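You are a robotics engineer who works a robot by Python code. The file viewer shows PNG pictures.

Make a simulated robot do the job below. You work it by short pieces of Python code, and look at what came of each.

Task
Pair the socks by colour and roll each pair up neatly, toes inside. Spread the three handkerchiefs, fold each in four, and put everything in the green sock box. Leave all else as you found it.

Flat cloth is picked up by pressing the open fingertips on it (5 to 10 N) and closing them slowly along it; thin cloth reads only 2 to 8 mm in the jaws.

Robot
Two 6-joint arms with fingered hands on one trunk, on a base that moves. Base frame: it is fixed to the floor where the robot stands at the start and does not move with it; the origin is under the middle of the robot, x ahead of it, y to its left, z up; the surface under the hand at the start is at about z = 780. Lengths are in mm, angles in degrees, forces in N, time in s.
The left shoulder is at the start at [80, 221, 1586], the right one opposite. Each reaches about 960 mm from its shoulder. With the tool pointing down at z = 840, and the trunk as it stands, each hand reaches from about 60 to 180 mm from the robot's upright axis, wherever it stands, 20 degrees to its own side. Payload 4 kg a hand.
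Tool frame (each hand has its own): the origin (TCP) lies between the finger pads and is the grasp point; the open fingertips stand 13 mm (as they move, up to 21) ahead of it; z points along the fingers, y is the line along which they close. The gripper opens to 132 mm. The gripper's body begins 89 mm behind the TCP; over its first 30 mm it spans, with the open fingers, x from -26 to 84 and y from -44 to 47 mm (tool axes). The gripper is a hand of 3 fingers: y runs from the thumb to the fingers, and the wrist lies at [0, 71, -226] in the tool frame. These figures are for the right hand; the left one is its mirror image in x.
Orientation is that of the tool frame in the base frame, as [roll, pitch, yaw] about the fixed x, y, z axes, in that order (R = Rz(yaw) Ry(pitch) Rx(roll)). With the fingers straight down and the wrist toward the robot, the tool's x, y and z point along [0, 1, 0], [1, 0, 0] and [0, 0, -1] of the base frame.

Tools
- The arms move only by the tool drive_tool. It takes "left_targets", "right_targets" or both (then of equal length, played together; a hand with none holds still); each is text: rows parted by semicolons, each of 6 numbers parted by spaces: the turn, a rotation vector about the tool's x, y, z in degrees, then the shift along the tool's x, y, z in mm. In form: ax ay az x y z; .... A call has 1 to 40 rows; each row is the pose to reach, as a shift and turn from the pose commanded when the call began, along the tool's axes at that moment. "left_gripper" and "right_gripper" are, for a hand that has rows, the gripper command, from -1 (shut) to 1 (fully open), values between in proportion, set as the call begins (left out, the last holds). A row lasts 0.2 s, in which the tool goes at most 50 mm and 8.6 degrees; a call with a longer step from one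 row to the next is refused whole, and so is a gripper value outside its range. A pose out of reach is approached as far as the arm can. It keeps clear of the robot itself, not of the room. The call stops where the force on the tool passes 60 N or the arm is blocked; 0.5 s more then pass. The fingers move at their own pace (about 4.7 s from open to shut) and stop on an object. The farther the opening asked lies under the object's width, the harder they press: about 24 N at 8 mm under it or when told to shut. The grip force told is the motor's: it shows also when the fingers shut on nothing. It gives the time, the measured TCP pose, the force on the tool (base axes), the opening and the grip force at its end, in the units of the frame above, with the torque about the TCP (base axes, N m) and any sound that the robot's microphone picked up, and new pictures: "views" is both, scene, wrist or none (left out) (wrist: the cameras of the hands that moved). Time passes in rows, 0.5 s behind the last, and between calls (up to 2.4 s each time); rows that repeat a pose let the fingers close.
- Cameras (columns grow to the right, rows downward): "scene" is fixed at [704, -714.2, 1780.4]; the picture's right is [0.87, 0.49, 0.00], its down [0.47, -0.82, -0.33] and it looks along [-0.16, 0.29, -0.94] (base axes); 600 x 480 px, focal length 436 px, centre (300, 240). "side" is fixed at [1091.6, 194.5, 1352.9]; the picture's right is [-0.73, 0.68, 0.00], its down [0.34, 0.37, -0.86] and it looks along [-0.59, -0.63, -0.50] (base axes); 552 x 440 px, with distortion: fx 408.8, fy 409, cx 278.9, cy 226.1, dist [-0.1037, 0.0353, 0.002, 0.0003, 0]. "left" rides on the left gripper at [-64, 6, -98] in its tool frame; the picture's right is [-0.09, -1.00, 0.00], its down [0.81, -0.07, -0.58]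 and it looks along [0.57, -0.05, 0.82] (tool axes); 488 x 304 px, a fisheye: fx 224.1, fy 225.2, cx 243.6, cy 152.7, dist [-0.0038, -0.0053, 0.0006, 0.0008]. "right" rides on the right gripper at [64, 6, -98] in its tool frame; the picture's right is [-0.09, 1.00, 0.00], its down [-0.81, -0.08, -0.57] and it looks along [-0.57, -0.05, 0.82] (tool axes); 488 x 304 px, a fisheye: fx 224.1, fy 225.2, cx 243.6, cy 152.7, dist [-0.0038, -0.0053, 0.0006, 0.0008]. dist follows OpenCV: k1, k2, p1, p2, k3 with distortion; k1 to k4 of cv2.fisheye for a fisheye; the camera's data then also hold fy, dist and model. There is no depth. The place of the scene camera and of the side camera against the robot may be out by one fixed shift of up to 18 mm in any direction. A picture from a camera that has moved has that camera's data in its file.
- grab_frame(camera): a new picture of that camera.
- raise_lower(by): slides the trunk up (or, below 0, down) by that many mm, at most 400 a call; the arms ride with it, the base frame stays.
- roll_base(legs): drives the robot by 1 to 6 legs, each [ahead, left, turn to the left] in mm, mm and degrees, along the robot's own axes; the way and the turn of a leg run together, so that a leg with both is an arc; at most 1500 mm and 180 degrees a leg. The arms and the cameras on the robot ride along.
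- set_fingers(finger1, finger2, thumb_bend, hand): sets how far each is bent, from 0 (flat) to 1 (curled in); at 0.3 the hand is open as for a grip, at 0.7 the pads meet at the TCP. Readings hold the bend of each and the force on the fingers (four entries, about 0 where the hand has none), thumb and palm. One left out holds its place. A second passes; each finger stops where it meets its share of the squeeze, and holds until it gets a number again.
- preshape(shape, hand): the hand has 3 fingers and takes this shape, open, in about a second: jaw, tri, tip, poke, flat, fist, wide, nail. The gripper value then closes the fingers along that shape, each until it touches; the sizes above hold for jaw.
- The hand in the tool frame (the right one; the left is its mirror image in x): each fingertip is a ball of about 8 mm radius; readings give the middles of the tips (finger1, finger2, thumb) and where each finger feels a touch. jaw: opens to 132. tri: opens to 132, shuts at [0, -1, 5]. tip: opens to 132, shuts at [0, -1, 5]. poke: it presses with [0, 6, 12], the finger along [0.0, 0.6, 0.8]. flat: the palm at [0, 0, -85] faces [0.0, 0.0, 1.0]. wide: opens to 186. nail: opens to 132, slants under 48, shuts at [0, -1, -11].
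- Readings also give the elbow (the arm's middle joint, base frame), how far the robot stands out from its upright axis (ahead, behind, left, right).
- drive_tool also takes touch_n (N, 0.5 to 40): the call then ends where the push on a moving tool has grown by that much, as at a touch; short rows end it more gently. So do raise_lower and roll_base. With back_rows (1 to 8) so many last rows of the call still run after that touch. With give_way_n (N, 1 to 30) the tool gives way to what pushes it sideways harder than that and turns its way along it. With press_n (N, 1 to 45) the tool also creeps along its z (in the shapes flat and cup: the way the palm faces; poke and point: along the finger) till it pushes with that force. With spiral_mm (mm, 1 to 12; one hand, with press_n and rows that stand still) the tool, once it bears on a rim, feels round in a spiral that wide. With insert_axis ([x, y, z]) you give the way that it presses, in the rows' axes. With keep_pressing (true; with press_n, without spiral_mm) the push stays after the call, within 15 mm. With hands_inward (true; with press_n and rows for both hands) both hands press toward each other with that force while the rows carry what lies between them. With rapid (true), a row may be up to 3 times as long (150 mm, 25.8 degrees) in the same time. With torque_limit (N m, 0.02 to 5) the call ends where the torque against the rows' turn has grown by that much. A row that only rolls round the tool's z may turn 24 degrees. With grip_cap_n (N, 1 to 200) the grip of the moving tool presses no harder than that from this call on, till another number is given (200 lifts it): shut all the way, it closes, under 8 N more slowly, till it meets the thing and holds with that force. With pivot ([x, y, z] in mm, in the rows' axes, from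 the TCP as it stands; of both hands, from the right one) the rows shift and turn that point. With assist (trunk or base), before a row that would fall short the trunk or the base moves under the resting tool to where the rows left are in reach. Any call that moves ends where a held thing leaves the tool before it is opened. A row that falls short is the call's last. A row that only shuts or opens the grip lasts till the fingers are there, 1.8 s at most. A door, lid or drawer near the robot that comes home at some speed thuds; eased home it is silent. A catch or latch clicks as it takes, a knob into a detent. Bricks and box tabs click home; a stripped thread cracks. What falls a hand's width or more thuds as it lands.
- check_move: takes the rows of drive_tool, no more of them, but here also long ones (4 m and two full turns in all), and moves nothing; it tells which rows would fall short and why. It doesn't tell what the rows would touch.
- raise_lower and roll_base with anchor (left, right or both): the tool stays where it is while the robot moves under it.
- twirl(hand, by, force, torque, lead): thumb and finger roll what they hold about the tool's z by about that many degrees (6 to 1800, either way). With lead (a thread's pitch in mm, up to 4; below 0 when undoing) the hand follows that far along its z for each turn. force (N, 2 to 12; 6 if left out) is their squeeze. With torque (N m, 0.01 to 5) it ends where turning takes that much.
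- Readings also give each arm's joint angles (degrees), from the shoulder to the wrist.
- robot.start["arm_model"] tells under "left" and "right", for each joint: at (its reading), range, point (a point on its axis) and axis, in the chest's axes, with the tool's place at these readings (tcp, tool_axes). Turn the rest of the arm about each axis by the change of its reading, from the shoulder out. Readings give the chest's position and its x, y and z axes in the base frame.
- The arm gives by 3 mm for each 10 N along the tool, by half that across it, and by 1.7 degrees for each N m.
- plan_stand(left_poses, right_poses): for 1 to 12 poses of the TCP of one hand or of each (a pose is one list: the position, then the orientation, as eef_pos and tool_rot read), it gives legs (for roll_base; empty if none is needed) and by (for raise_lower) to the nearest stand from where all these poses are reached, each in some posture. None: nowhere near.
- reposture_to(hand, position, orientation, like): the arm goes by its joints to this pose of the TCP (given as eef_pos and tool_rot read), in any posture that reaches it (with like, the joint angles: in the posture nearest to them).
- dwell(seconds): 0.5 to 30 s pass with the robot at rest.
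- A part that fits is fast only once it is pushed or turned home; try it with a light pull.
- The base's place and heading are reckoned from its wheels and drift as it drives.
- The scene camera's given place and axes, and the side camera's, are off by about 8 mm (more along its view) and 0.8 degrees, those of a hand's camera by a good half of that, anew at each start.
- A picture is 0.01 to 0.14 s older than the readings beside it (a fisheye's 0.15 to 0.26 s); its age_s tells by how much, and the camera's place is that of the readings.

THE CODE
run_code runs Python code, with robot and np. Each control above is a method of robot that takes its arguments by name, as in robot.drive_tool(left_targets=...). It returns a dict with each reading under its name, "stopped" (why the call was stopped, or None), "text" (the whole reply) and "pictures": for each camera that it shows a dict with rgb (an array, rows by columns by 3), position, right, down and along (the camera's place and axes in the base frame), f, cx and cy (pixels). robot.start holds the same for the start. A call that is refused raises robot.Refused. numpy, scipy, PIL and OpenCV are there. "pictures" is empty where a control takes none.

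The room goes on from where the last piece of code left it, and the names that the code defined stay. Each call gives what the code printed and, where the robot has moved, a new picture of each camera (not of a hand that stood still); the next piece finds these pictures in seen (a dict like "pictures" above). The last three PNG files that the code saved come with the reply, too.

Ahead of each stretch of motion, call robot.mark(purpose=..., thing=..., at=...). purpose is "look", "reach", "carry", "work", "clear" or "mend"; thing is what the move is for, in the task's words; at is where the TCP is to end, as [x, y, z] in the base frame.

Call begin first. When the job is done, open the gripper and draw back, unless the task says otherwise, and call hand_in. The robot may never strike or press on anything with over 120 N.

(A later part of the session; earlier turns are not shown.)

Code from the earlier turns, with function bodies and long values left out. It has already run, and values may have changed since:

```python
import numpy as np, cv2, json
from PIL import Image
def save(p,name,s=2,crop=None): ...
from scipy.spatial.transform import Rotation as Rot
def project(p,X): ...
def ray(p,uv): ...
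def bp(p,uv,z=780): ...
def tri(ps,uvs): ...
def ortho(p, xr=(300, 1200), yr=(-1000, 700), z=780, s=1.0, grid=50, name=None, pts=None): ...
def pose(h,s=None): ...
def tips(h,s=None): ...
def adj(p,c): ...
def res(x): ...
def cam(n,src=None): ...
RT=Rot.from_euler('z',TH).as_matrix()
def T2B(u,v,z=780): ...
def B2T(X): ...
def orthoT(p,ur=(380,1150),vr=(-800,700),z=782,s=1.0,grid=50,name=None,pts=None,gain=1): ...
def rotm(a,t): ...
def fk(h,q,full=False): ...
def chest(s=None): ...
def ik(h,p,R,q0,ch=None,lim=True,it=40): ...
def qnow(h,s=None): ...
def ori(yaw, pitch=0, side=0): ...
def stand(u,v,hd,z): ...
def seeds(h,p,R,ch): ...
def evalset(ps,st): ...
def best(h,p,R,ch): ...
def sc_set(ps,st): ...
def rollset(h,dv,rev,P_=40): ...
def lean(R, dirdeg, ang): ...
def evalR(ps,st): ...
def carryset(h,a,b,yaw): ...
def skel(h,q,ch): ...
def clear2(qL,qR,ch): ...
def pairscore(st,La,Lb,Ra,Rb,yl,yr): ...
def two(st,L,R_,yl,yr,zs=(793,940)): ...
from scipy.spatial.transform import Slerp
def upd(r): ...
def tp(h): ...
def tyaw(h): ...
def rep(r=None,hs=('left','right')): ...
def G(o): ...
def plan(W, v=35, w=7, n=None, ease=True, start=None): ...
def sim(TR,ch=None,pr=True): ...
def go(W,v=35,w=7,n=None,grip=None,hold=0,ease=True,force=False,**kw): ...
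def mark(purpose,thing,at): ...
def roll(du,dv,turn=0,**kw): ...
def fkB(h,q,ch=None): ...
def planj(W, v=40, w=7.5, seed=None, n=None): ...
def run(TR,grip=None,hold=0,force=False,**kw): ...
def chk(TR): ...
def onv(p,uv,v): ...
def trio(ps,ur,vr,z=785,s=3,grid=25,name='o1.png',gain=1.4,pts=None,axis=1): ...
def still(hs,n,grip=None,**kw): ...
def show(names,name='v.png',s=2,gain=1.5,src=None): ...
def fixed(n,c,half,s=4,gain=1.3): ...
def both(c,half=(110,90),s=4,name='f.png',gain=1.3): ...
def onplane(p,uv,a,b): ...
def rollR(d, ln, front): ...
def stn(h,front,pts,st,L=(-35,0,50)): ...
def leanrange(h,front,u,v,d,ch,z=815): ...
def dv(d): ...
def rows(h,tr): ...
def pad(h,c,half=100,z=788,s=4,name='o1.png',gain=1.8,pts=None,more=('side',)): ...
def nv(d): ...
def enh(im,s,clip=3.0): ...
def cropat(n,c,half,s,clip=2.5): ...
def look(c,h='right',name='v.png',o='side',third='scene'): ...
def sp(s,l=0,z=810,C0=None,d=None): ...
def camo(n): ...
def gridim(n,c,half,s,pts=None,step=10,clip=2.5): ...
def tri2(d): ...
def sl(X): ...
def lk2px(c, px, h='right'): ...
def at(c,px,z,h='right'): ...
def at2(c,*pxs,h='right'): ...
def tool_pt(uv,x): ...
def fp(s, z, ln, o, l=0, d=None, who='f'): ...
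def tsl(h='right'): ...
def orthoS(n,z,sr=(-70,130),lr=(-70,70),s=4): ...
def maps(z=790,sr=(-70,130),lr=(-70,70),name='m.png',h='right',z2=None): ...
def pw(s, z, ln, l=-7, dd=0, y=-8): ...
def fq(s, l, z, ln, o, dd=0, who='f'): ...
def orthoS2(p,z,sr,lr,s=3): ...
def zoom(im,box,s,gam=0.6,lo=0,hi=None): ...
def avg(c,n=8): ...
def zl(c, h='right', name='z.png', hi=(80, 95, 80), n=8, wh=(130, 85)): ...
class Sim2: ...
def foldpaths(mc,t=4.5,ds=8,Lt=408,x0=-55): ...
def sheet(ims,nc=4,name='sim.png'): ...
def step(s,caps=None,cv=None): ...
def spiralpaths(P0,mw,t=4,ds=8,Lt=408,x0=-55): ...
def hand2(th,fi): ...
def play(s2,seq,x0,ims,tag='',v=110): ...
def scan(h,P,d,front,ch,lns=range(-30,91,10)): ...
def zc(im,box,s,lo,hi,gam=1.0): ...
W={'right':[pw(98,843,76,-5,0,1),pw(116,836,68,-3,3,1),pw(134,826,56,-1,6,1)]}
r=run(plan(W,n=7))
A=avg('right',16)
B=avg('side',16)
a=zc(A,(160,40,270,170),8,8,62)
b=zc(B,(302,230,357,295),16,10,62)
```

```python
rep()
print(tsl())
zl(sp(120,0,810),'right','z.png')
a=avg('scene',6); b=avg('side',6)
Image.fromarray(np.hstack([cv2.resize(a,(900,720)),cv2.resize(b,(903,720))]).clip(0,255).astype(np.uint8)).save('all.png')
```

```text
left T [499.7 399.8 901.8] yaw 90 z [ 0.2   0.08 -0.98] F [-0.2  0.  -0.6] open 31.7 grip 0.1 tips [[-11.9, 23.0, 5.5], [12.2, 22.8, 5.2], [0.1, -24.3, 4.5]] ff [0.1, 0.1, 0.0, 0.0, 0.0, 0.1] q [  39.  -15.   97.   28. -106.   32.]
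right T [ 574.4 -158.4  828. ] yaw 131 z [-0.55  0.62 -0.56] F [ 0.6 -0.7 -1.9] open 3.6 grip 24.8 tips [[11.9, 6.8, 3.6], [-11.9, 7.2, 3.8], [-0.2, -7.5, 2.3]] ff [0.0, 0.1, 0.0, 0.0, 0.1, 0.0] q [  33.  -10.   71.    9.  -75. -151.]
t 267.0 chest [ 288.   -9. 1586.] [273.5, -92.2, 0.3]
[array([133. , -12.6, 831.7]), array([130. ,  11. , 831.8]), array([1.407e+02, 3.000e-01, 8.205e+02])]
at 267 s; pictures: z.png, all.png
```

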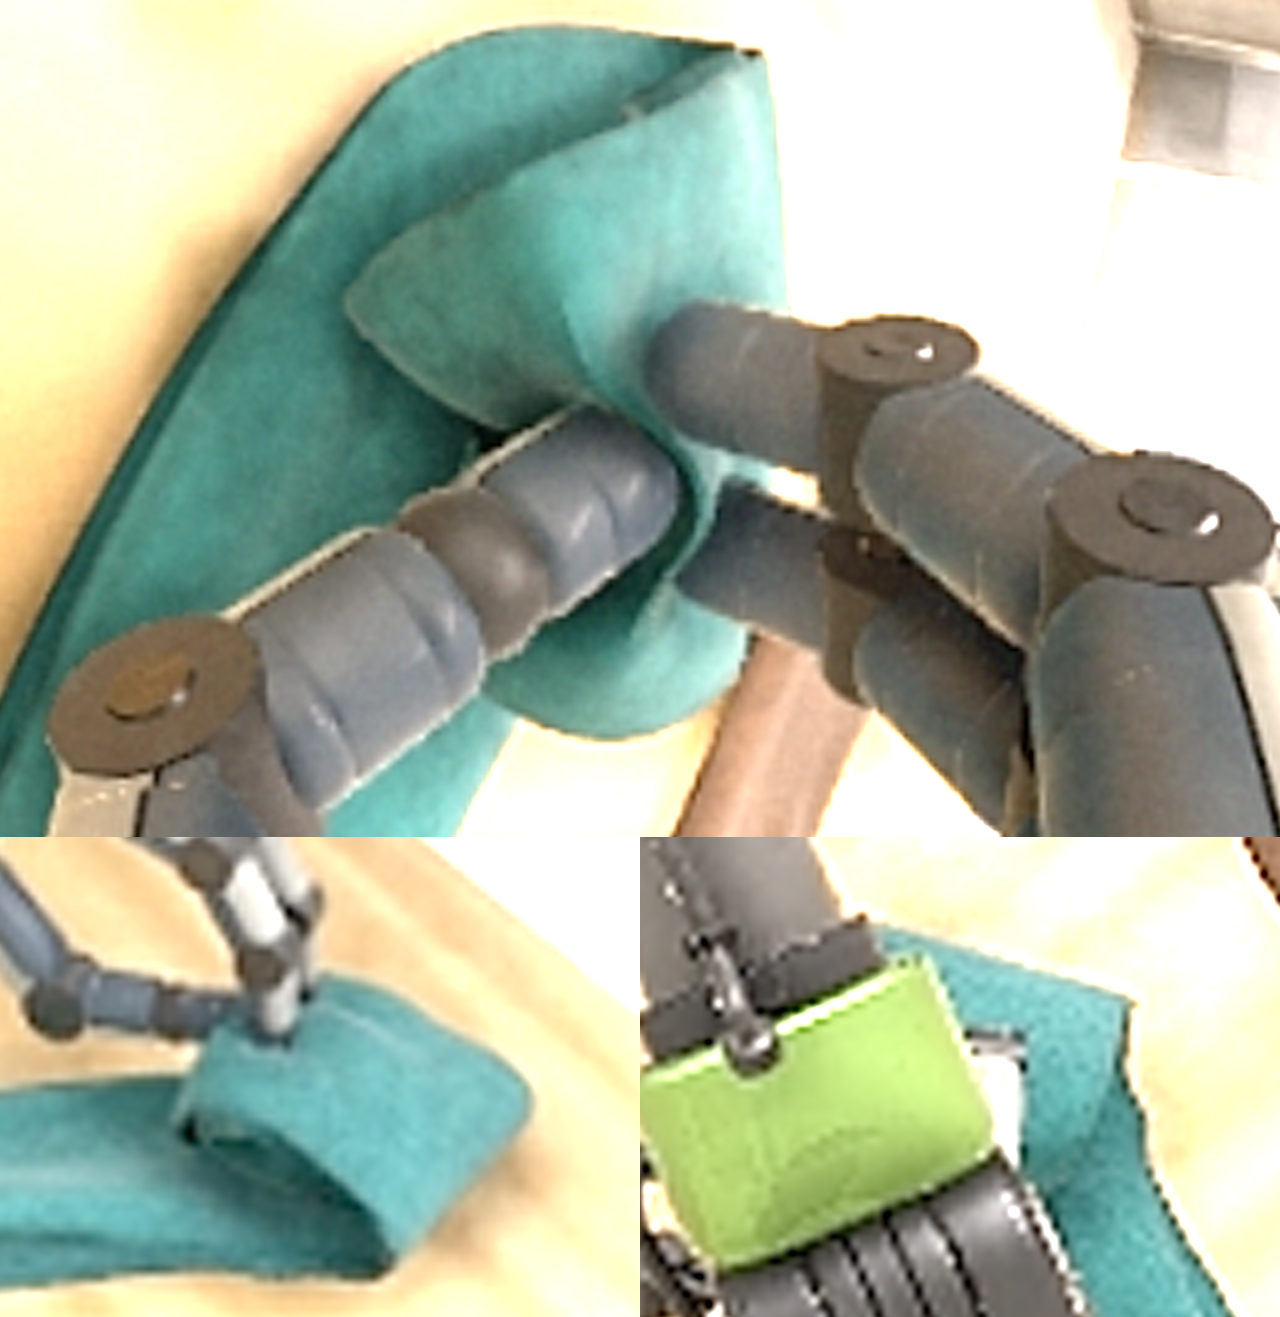

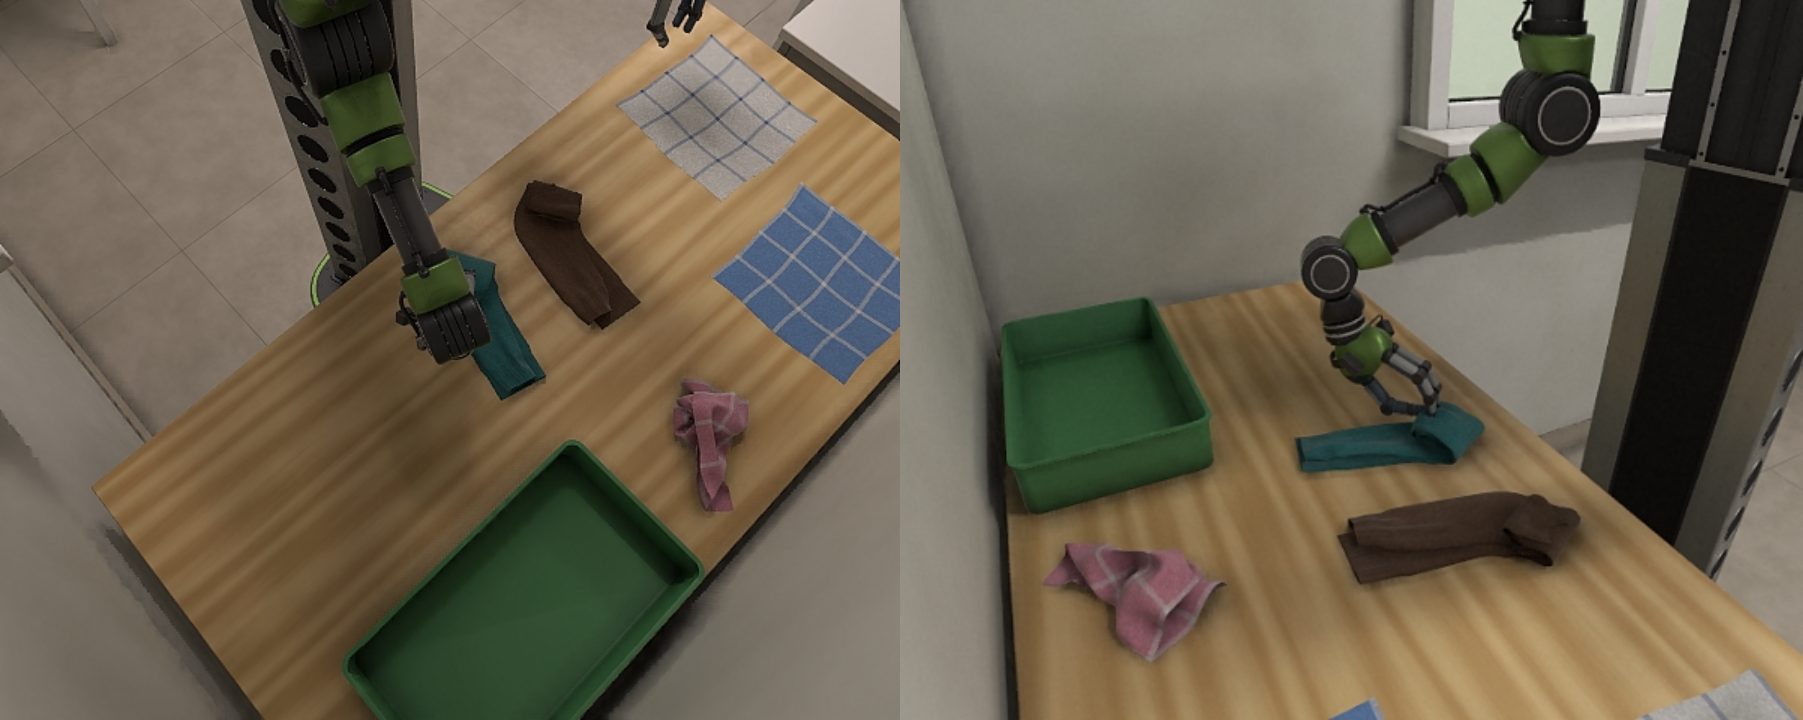

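```python
W={'right':[pw(142,824,54,l=13,dd=15,y=1),pw(148,820,50,l=28,dd=25,y=1)]}
TR=plan(W,v=8,w=4)
print(len(TR['right'])); sim(TR); chk(TR)
print(leanrange('right','thumb',600,-140,-30,chest()))
```

```text
7
sim right 7 rows, err 0.3 margins [ 75.  57.  66. 156.  40.  16.] end [  20.   -5.   68.    5.  -72. -156.]
arm clearance 395
every row is in reach
right fingertips at the last pose, as now bent (base frame): [[523.0, -323.0, 825.0], [540.0, -307.0, 825.0], [539.0, -322.0, 816.0]]
[[-55, 70]]
at 267 s; pictures: scene, side
```

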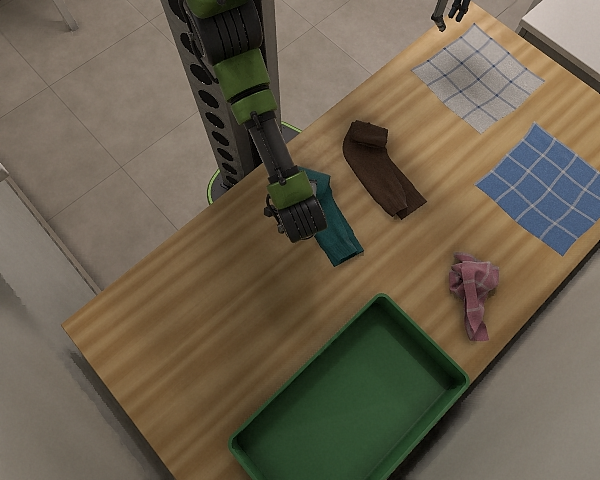

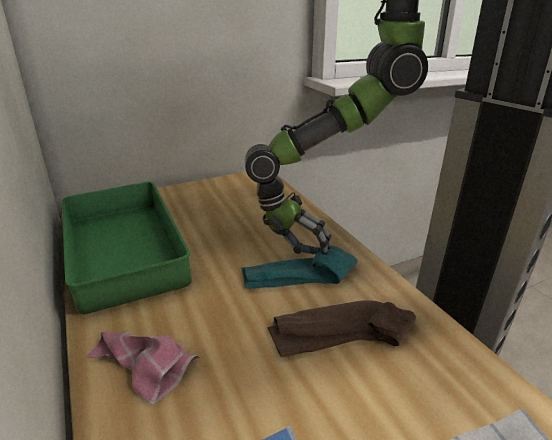

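```python
mark('work','teal socks: roll on round the heel',W['right'][-1][0])
r=run(TR); rep(r,['right']); print(tsl())
zl(sp(125,15,810),'right','z.png')
```

```text
sim right 7 rows, err 0.3 margins [ 75.  57.  66. 156.  40.  16.] end [  20.   -5.   68.    5.  -72. -156.]
arm clearance 395
  > right joints allow a turn about the tool's z of: [90.0, -10.0]
right T [ 606.4 -152.2  822.1] yaw 150 z [-0.66  0.39 -0.64] F [ 0. -1. -1.] open 3.6 grip 23.8 tips [[11.9, 6.8, 3.6], [-11.9, 7.2, 3.8], [-0.2, -6.1, 1.6]] ff [0.0, 0.0, 0.0, 0.0, 0.1, 0.0] q [  20.   -6.   69.    5.  -72. -155.]
t 269.1 chest [ 288.   -9. 1586.] [273.5, -92.2, 0.3]
[array([150.2,  16. , 825. ]), array([139.8,  37.4, 825.2]), array([154. ,  31.1, 816.4])]
at 269 s; pictures: scene, right, side, z.png
```

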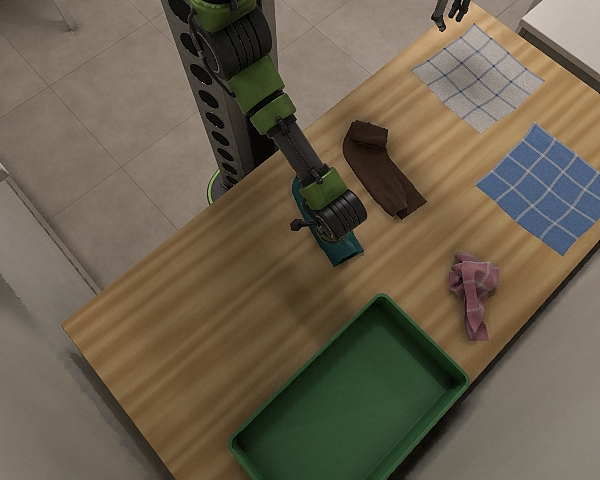

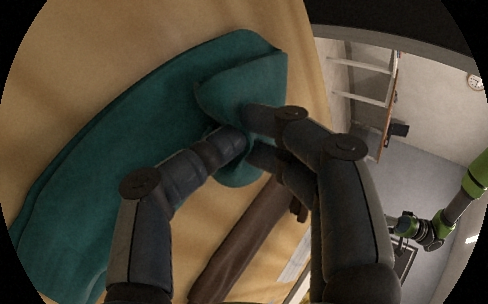

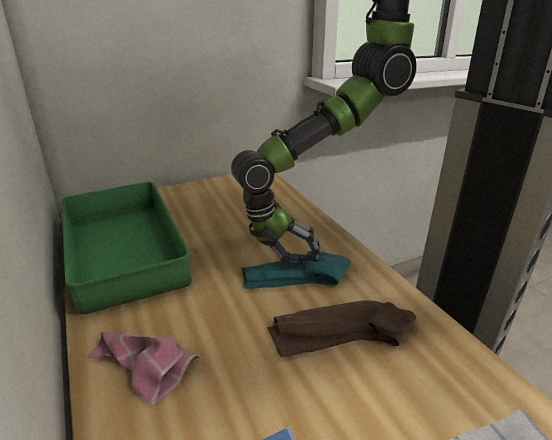

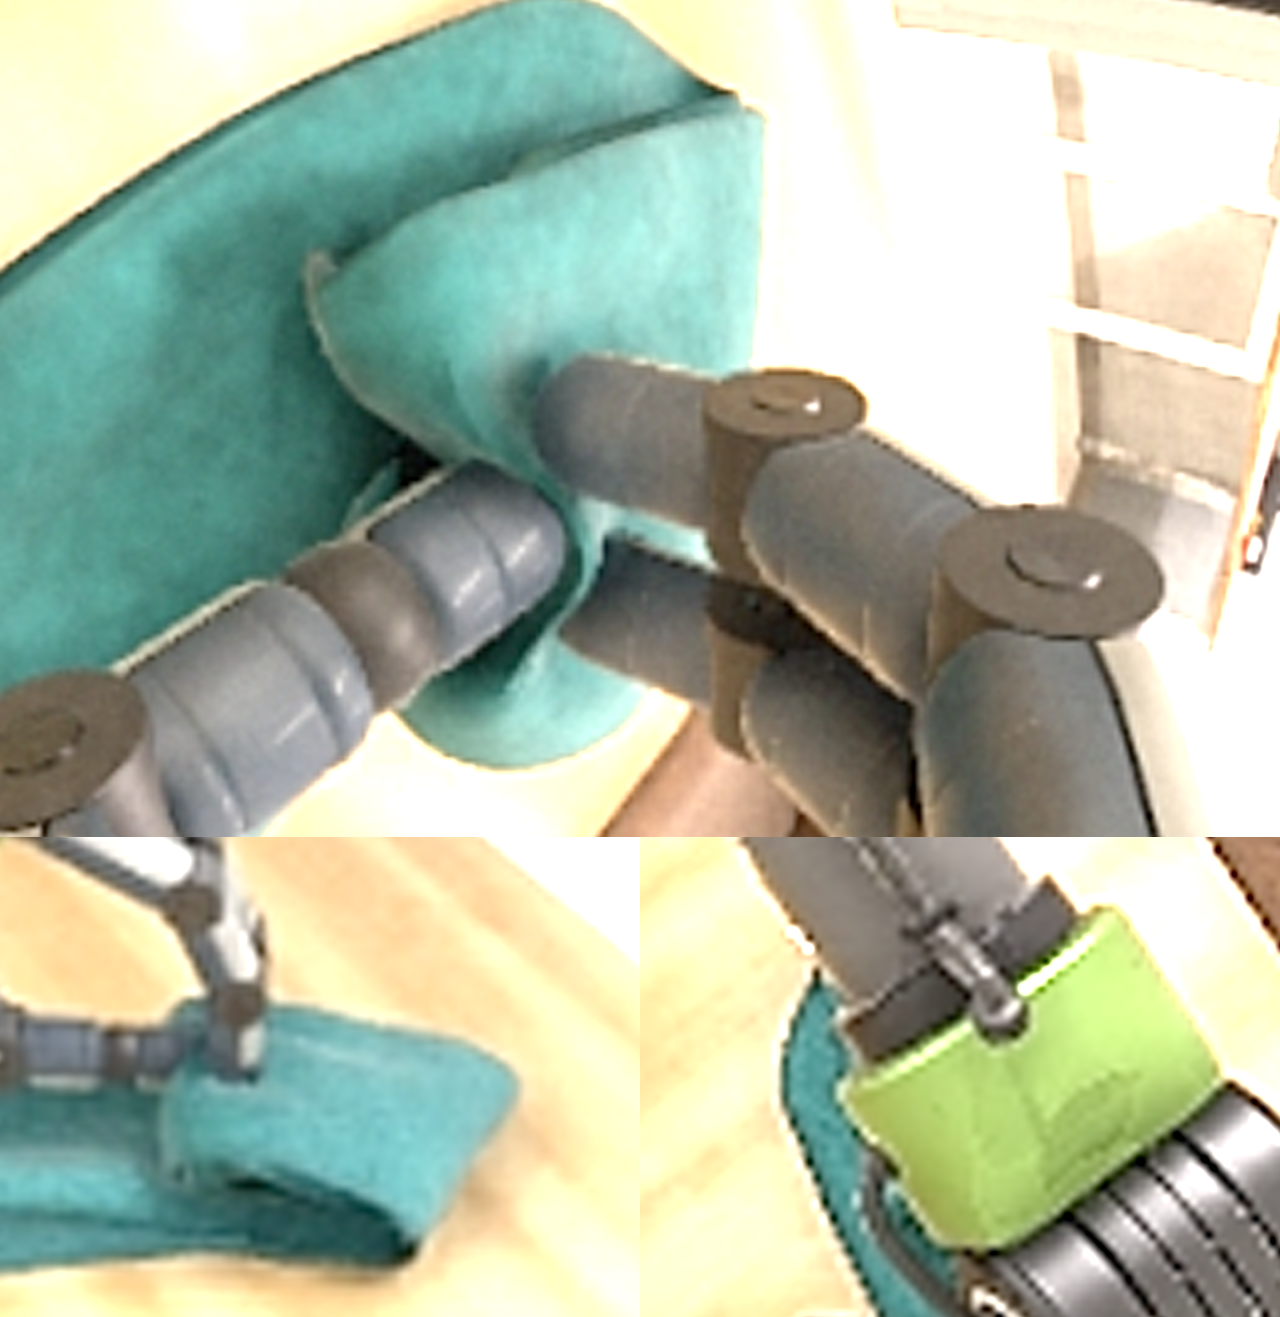

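```python
C=np.array(sp(78,0)[:2]); D=-30; print(C, tsl())
maps(790,(-50,170),(-80,80),'m.png','right',812)
```

```text
[ 539.73896204 -108.89385945] [array([ 72.2, -16. , 825. ]), array([ 71.8,   7.8, 825.2]), array([ 82.1,  -3.9, 816.4])]
at 269 s; pictures: m.png
```

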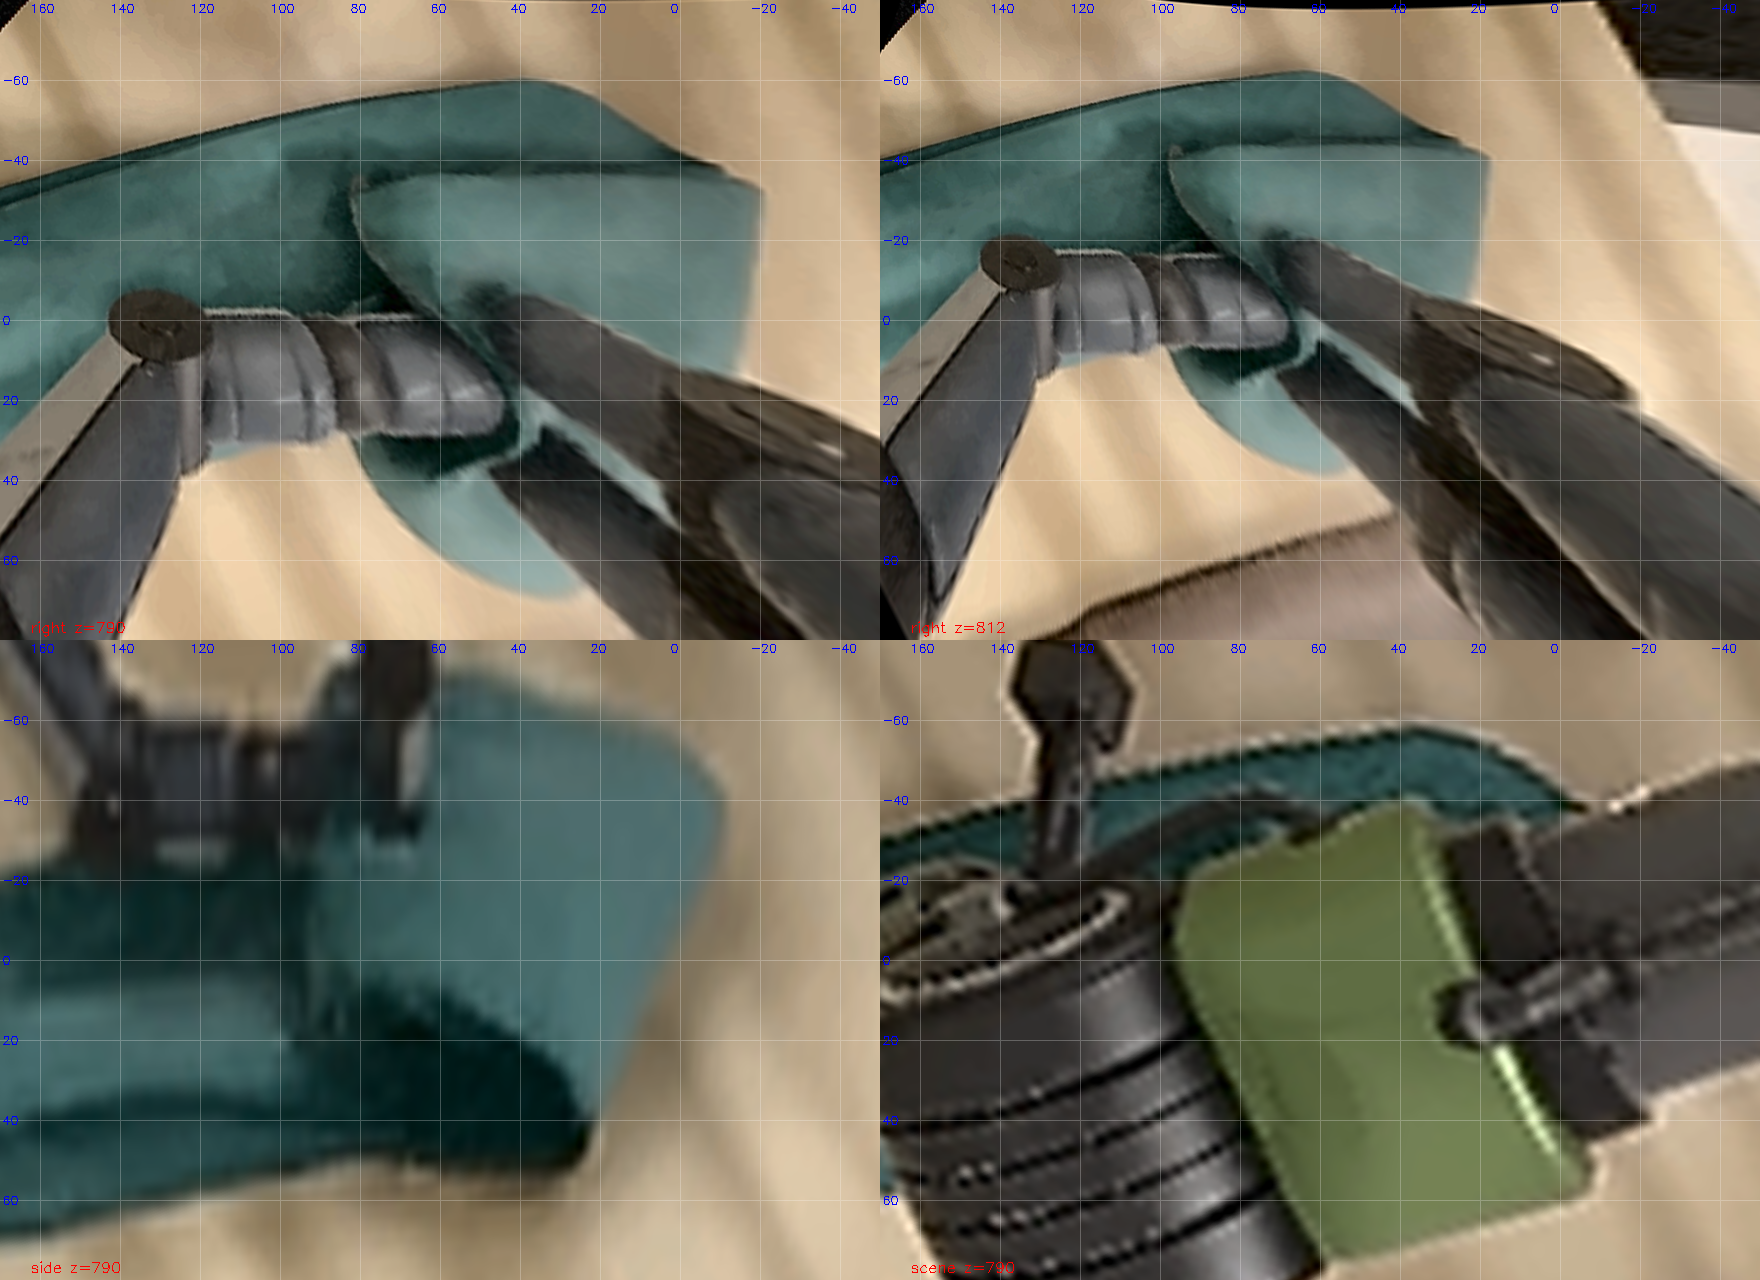

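```python
a=avg('right',24); b=avg('side',24)
def cr(im,x0,y0,x1,y1,s,lo,hi,g=0.7):
    c=cv2.resize(im[y0:y1,x0:x1].astype(np.float32),None,fx=s,fy=s,interpolation=cv2.INTER_CUBIC)
    return (np.clip((c-lo)/(hi-lo),0,1)**g*255).astype(np.uint8)
Image.fromarray(np.vstack([cr(a,175,80,275,190,8,0,55)[:, :800],cr(b,305,245,355,290,16,0,65)])).save('z.png')
```

```text
at 269 s; pictures: z.png
```

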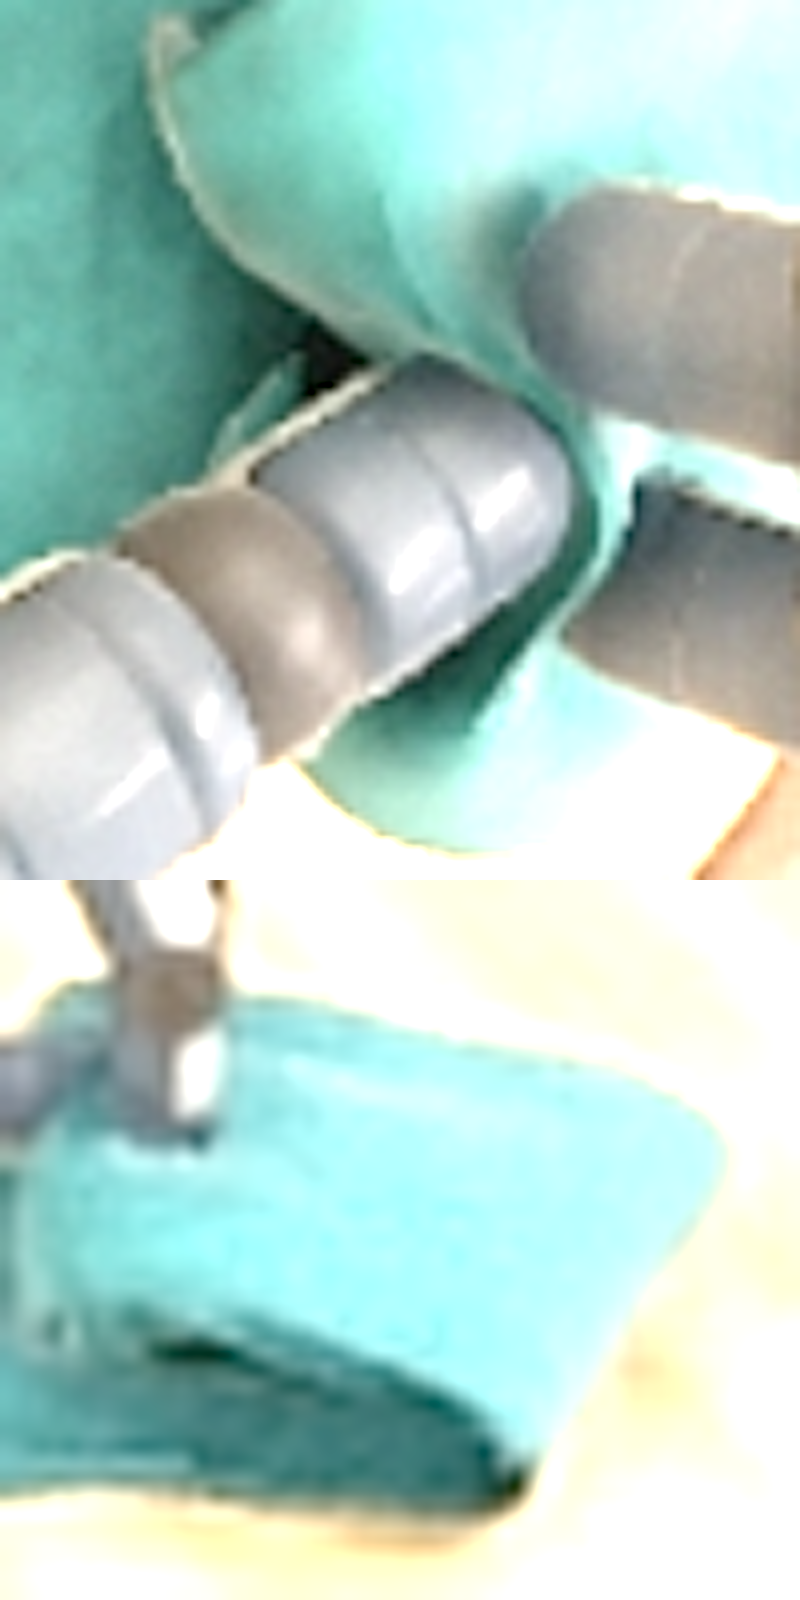

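```python
ch=chest()
def sideR(d,al,ln=0,front='thumb'):
    # rolling heading d; hand tilted to the LEFT by al (tips point right), forward lean ln
    R=rollR(d,ln,front); ax=T2B(*dv(d),0); return Rot.from_rotvec(-np.radians(al)*ax/np.linalg.norm(ax)).as_matrix()@R
for fr in('thumb','fingers'):
  for dd in(-40,-20,0,20,40):
    out=[]
    for al in(0,20,35,50,65):
        R=sideR(D+dd,al,0,fr); s_,q=best('left',T2B(*sp(45,70,840)),R,ch)
        out.append('%d:%.0f/%.0f'%(al,s_,clear2(q,qnow('right'),ch)))
    print(fr,dd,out)
print(B2T(sideR(D,50)[:,2]),B2T(sideR(D,50)[:,0]))
```

```text
thumb -40 ['0:40/83', '20:42/83', '35:4/83', '50:-247/116', '65:-299/151']
thumb -20 ['0:6/83', '20:32/83', '35:36/83', '50:-215/90', '65:-259/112']
thumb 0 ['0:20/83', '20:-0/83', '35:27/83', '50:30/83', '65:-221/94']
thumb 20 ['0:41/83', '20:26/83', '35:-7/83', '50:26/83', '65:19/83']
thumb 40 ['0:39/83', '20:37/83', '35:18/83', '50:-5/83', '65:4/83']
fingers -40 ['0:8/77', '20:-233/106', '35:-273/130', '50:-309/158', '65:-346/190']
fingers -20 ['0:-204/85', '20:-221/100', '35:-251/119', '50:-291/147', '65:-331/178']
fingers 0 ['0:-203/84', '20:-209/86', '35:-225/102', '50:-253/120', '65:-286/143']
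fingers 20 ['0:13/83', '20:21/83', '35:14/83', '50:-223/96', '65:-252/106']
fingers 40 ['0:24/83', '20:26/83', '35:28/83', '50:25/83', '65:-221/94']
[-0.38302222 -0.66341395 -0.64278761] [-0.3213938  -0.5566704   0.76604444]
at 269 s; pictures: none, as the robot has not moved
```

```python
RL=sideR(D,50)
print(best('left',T2B(*sp(45,62,835)),RL,ch))
W={'left':[(sp(40,150,890),sideR(D-8,38)),(sp(45,62,835),RL)]}
for x,R in W['left']: print(best('left',T2B(*x),R,ch))
TR=planj(W,v=38); sim(TR); chk(TR)
for p,R in TR['left']: print(B2T(p).round(), B2T(p+R@np.array([-84,0,-100])).round(),B2T(R[:,2]).round(2))
```

```text
(np.float64(27.71582415519066), array([-36.09668566,  12.47827148,  37.71582416,  86.41222611,
       -44.05038866, 123.55627298]))
(np.float64(32.07185346579371), array([-27.37945065,   6.05760156,  64.53878643,  57.60014156,
       -57.60782669, 139.92814653]))
(np.float64(27.71582415519066), array([-36.09668566,  12.47827148,  37.71582416,  86.41222611,
       -44.05038866, 123.55627298]))
left path box [500. -78. 835.] [649. 398. 904.]
sim left 25 rows, err 0.1 margins [70. 52. 36. 78. 10. 32.] end [-36.  12.  38.  86. -44. 124.]
arm clearance 75
every row is in reach
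left fingertips at the last pose, as now bent (base frame): [[550.0, -230.0, 823.0], [539.0, -240.0, 841.0], [577.0, -269.0, 833.0]]
[500. 398. 901.] [ 569.  393. 1012.] [ 0.14  0.08 -0.99]
[502. 392. 900.] [ 581.  396. 1004.] [ 0.03  0.09 -1.  ]
[506. 382. 901.] [593. 396. 998.] [-0.06  0.09 -0.99]
[512. 371. 902.] [604. 393. 992.] [-0.14  0.08 -0.99]
[520. 357. 903.] [614. 388. 988.] [-0.2   0.06 -0.98]
[530. 340. 904.] [625. 380. 984.] [-0.25  0.03 -0.97]
[540. 322. 904.] [635. 369. 980.] [-0.29  0.   -0.96]
[551. 303. 904.] [646. 357. 976.] [-0.32 -0.03 -0.95]
[563. 282. 904.] [656. 342. 973.] [-0.34 -0.07 -0.94]
[574. 260. 903.] [666. 326. 969.] [-0.35 -0.11 -0.93]
[586. 236. 903.] [676. 308. 965.] [-0.36 -0.14 -0.92]
[597. 212. 902.] [685. 288. 960.] [-0.37 -0.18 -0.91]
[607. 187. 901.] [693. 268. 956.] [-0.37 -0.22 -0.9 ]
[616. 162. 900.] [701. 246. 951.] [-0.38 -0.26 -0.89]
[624. 137. 898.] [708. 224. 946.] [-0.38 -0.3  -0.88]
[631. 111. 897.] [714. 202. 941.] [-0.38 -0.34 -0.86]
[637.  85. 896.] [720. 179. 936.] [-0.38 -0.37 -0.85]
[642.  60. 894.] [723. 156. 931.] [-0.38 -0.41 -0.83]
[646.  35. 893.] [726. 133. 925.] [-0.38 -0.44 -0.81]
[649.  11. 891.] [728. 111. 920.] [-0.38 -0.47 -0.8 ]
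[649. -13. 887.] [727.  89. 911.] [-0.38 -0.51 -0.77]
[641. -37. 877.] [718.  67. 893.] [-0.39 -0.56 -0.73]
[629. -58. 862.] [702.  50. 870.] [-0.39 -0.61 -0.69]
[616. -73. 843.] [684.  38. 845.] [-0.39 -0.65 -0.65]
[610. -78. 835.] [675.  35. 835.] [-0.38 -0.66 -0.64]
at 269 s; pictures: scene, side
```

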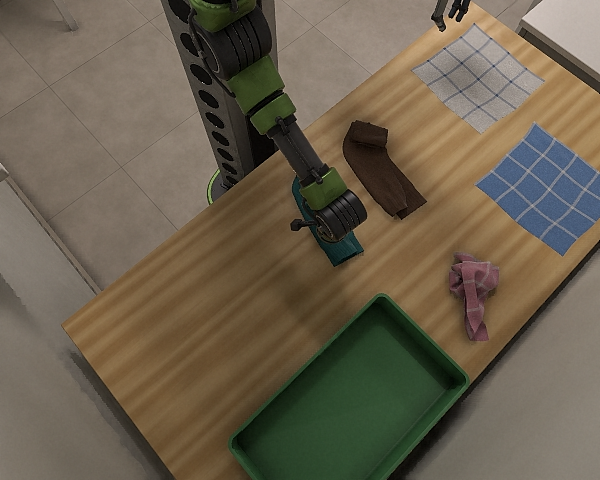

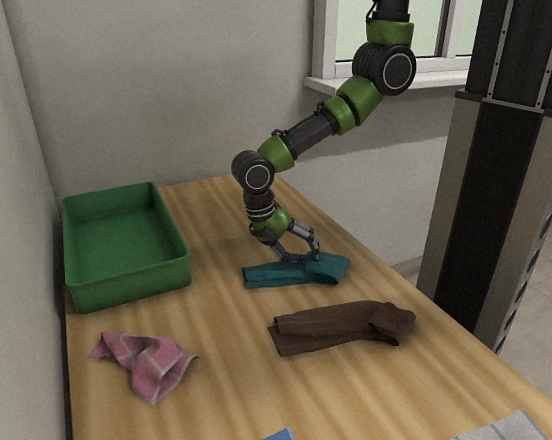

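```python
W={'left':[(sp(35,150,890),sideR(D-8,38)),(sp(40,64,835),RL)]}
TR=planj(W,v=40)
mark('reach','teal socks: steady the first loop',W['left'][-1][0])
r=run(TR,grip={'left':16}); rep(r); print(tsl('left'),tsl())
zl(sp(55,20,805),'left','z.png',wh=(110,70))
```

```text
left path box [500. -73. 835.] [645. 398. 904.]
sim left 24 rows, err 0.1 margins [70. 52. 37. 78. 10. 32.] end [-36.  11.  39.  86. -44. 124.]
arm clearance 79
Traceback (most recent call last):
  File "code127", line 4, in <module>
    r=run(TR,grip={'left':16}); rep(r); print(tsl('left'),tsl())
  File "code17", line 35, in run
    r=upd(robot.drive_tool(**a,**kw)); LOG.append(r['text'])
          ~~~~~~~~~~~~~~~~^^^^^^^^^^
Refused: row 2 steps farther than a row can; nothing moved
at 269 s; pictures: scene, side
```

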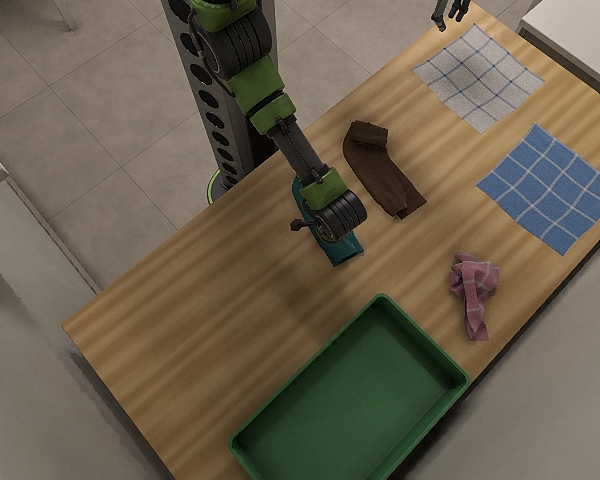

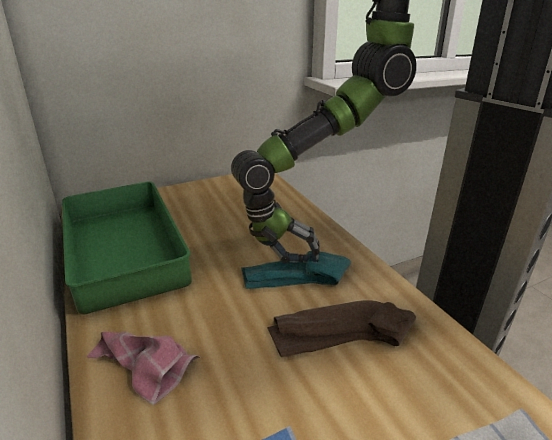

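```python
def retime(TR,v=42,w=7.6,ease=True):
    hs=list(TR); N=len(TR[hs[0]]); seg=np.zeros(N); PP={};RR={}
    for h in hs:
        p0,R0=pose(h); PP[h]=np.array([p0]+[p for p,R in TR[h]]); RR[h]=Rot.from_matrix(np.array([R0]+[R for p,R in TR[h]]))
        seg=np.maximum(seg,np.maximum(np.linalg.norm(np.diff(PP[h],axis=0),axis=1)/v,np.degrees((RR[h][:-1].inv()*RR[h][1:]).magnitude())/w))
    seg=np.maximum(seg,1e-3); T=np.r_[0,np.cumsum(seg)]
    n=int(np.ceil(T[-1]+(1.4 if ease else 0))); wts=np.ones(n)
    if ease and n>=4:
        wts[0]=wts[-1]=.45
        if n>=6: wts[1]=wts[-2]=.85
    ts=np.minimum(np.cumsum(wts)/wts.sum()*T[-1],T[-1])
    return {h:list(zip(np.array([np.interp(ts,T,PP[h][:,k]) for k in range(3)]).T,Slerp(T,RR[h])(ts).as_matrix())) for h in hs}
def goj(W,v=42,w=7.6): return retime(planj(W,n=80),v,w)
TR=goj(W,v=38)
r=run(TR,grip={'left':16}); rep(r); print(tsl('left'),tsl())
zl(sp(55,20,805),'left','z.png',wh=(110,70))
```

```text
left path box [500. -73. 835.] [645. 399. 904.]
sim left 19 rows, err 0.1 margins [70. 52. 37. 78. 10. 32.] end [-36.  11.  39.  86. -44. 124.]
arm clearance 79
  > left joints allow a turn about the tool's z of: [20.0, -20.0]
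left T [607.6 -73.9 835.3] yaw 150 z [-0.38 -0.67 -0.64] F [ 1.9  2.4 -0.6] open 16.5 grip 0.0 tips [[-11.1, 15.9, 4.5], [12.3, 15.9, 4.3], [0.4, -17.7, 4.6]] ff [0.0, 0.1, 0.0, 0.0, 0.1, 0.0] q [-36.  11.  40.  85. -44. 125.]
right T [ 606.4 -152.8  821.9] yaw 150 z [-0.66  0.39 -0.64] F [-0.  -1.3 -0.7] open 3.6 grip 23.6 tips [[11.9, 6.8, 3.6], [-11.9, 7.2, 3.8], [-0.2, -6.1, 1.6]] ff [0.1, 0.0, 0.1, 0.0, 0.0, 0.0] q [  20.   -6.   69.    5.  -72. -156.]
t 273.5 chest [ 289.   -9. 1586.] [273.5, -92.2, 0.3]
[array([ 25.3,  67.8, 823.9]), array([ 25.4,  53. , 842.1]), array([ 59. ,  60.5, 832.6])] [array([ 72.5, -16.6, 824.8]), array([ 72.2,   7.2, 825. ]), array([ 82.4,  -4.5, 816.2])]
at 274 s; pictures: scene, left, side, z.png
```

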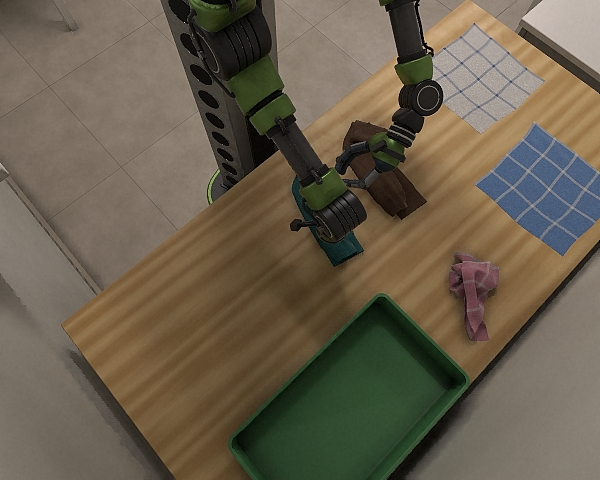

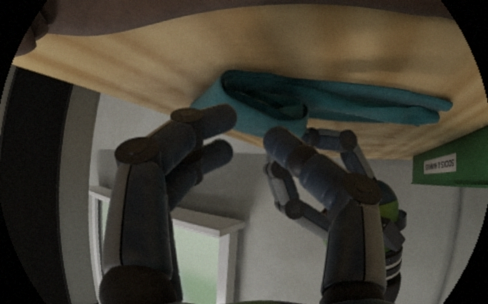

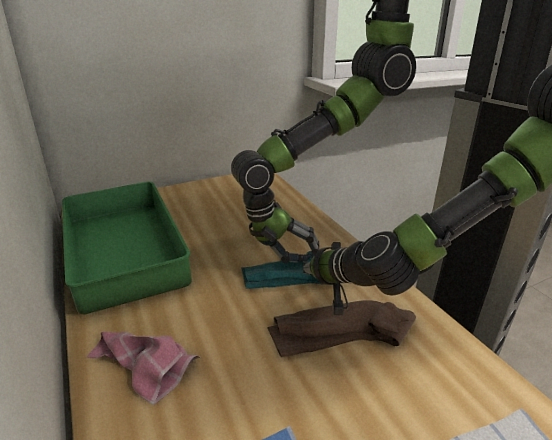

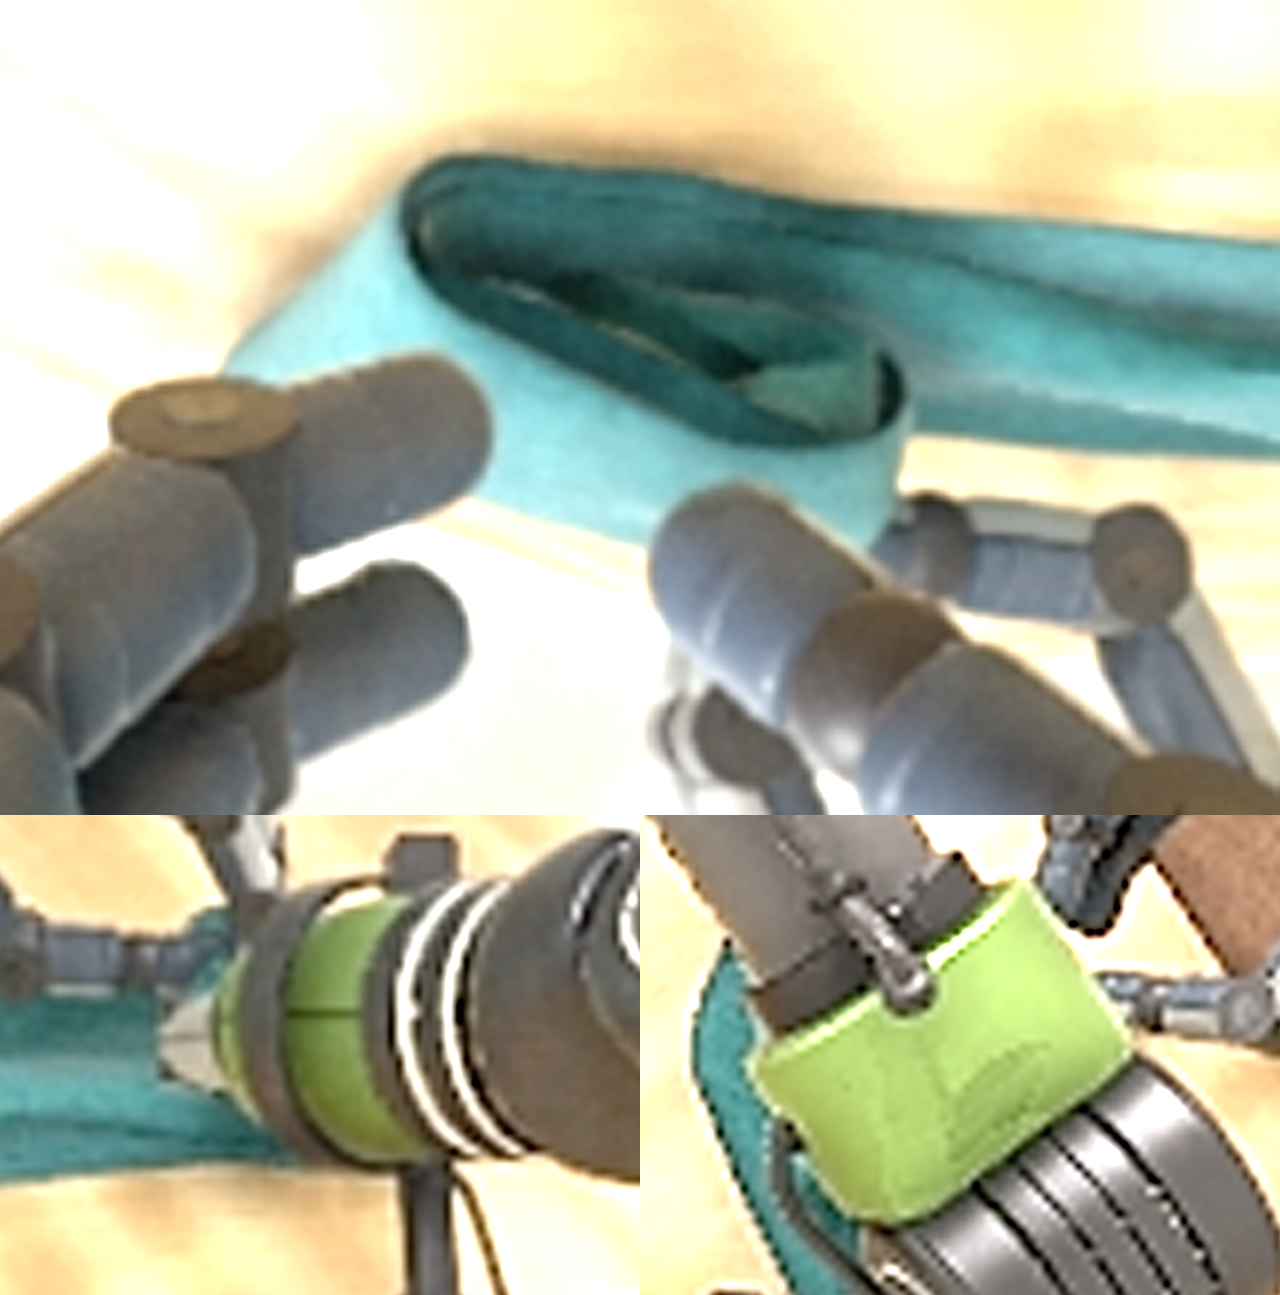

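```python
def elev(n='left',l0=0,sr=(-20,160),zr=(765,850),s=8,hi=60,im=None,p=None,N=12):
    p=p or (camo(n) if n in('side','scene') else cam(n)); im=avg(n,N) if im is None else im
    ss=np.arange(sr[1],sr[0],-1/s); zz=np.arange(zr[1],zr[0],-1/s); Sg,Zg=np.meshgrid(ss,zz)
    XY=C+Sg[...,None]*dv(D)+l0*nv(D); X=np.concatenate([XY,Zg[...,None]],-1)@RT.T; uv=np.nan_to_num(project(p,X),nan=-9)
    a=cv2.remap(im.astype(np.float32),uv[...,0].astype('f4'),uv[...,1].astype('f4'),cv2.INTER_CUBIC)
    a=(np.clip(a/hi,0,1)**0.75*255).astype(np.uint8); ov=a.copy()
    for t in range(-300,400,20):
        if sr[0]<t<sr[1]: x=int((sr[1]-t)*s); cv2.line(ov,(x,0),(x,ov.shape[0]),(255,0,0),1)
    for t in range(700,1100,10):
        if zr[0]<t<zr[1]: y=int((zr[1]-t)*s); cv2.line(ov,(0,y),(ov.shape[1],y),(255,0,0),1)
    a=cv2.addWeighted(a,.8,ov,.2,0)
    for t in range(-300,400,20):
        if sr[0]<t<sr[1]: cv2.putText(a,str(t),(int((sr[1]-t)*s)-10,14),0,.5,(0,0,255),1)
    for t in range(700,1100,10):
        if zr[0]<t<zr[1]: cv2.putText(a,str(t),(2,int((zr[1]-t)*s)+4),0,.5,(0,0,255),1)
    cv2.putText(a,'%s l=%d'%(n,l0),(40,a.shape[0]-8),0,.6,(255,0,0),1); return a
im=avg('left',20)
Image.fromarray(np.vstack([elev('left',38,im=im),elev('left',0,im=im,hi=40)])).save('e.png')
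```

```text
at 274 s; pictures: e.png
```

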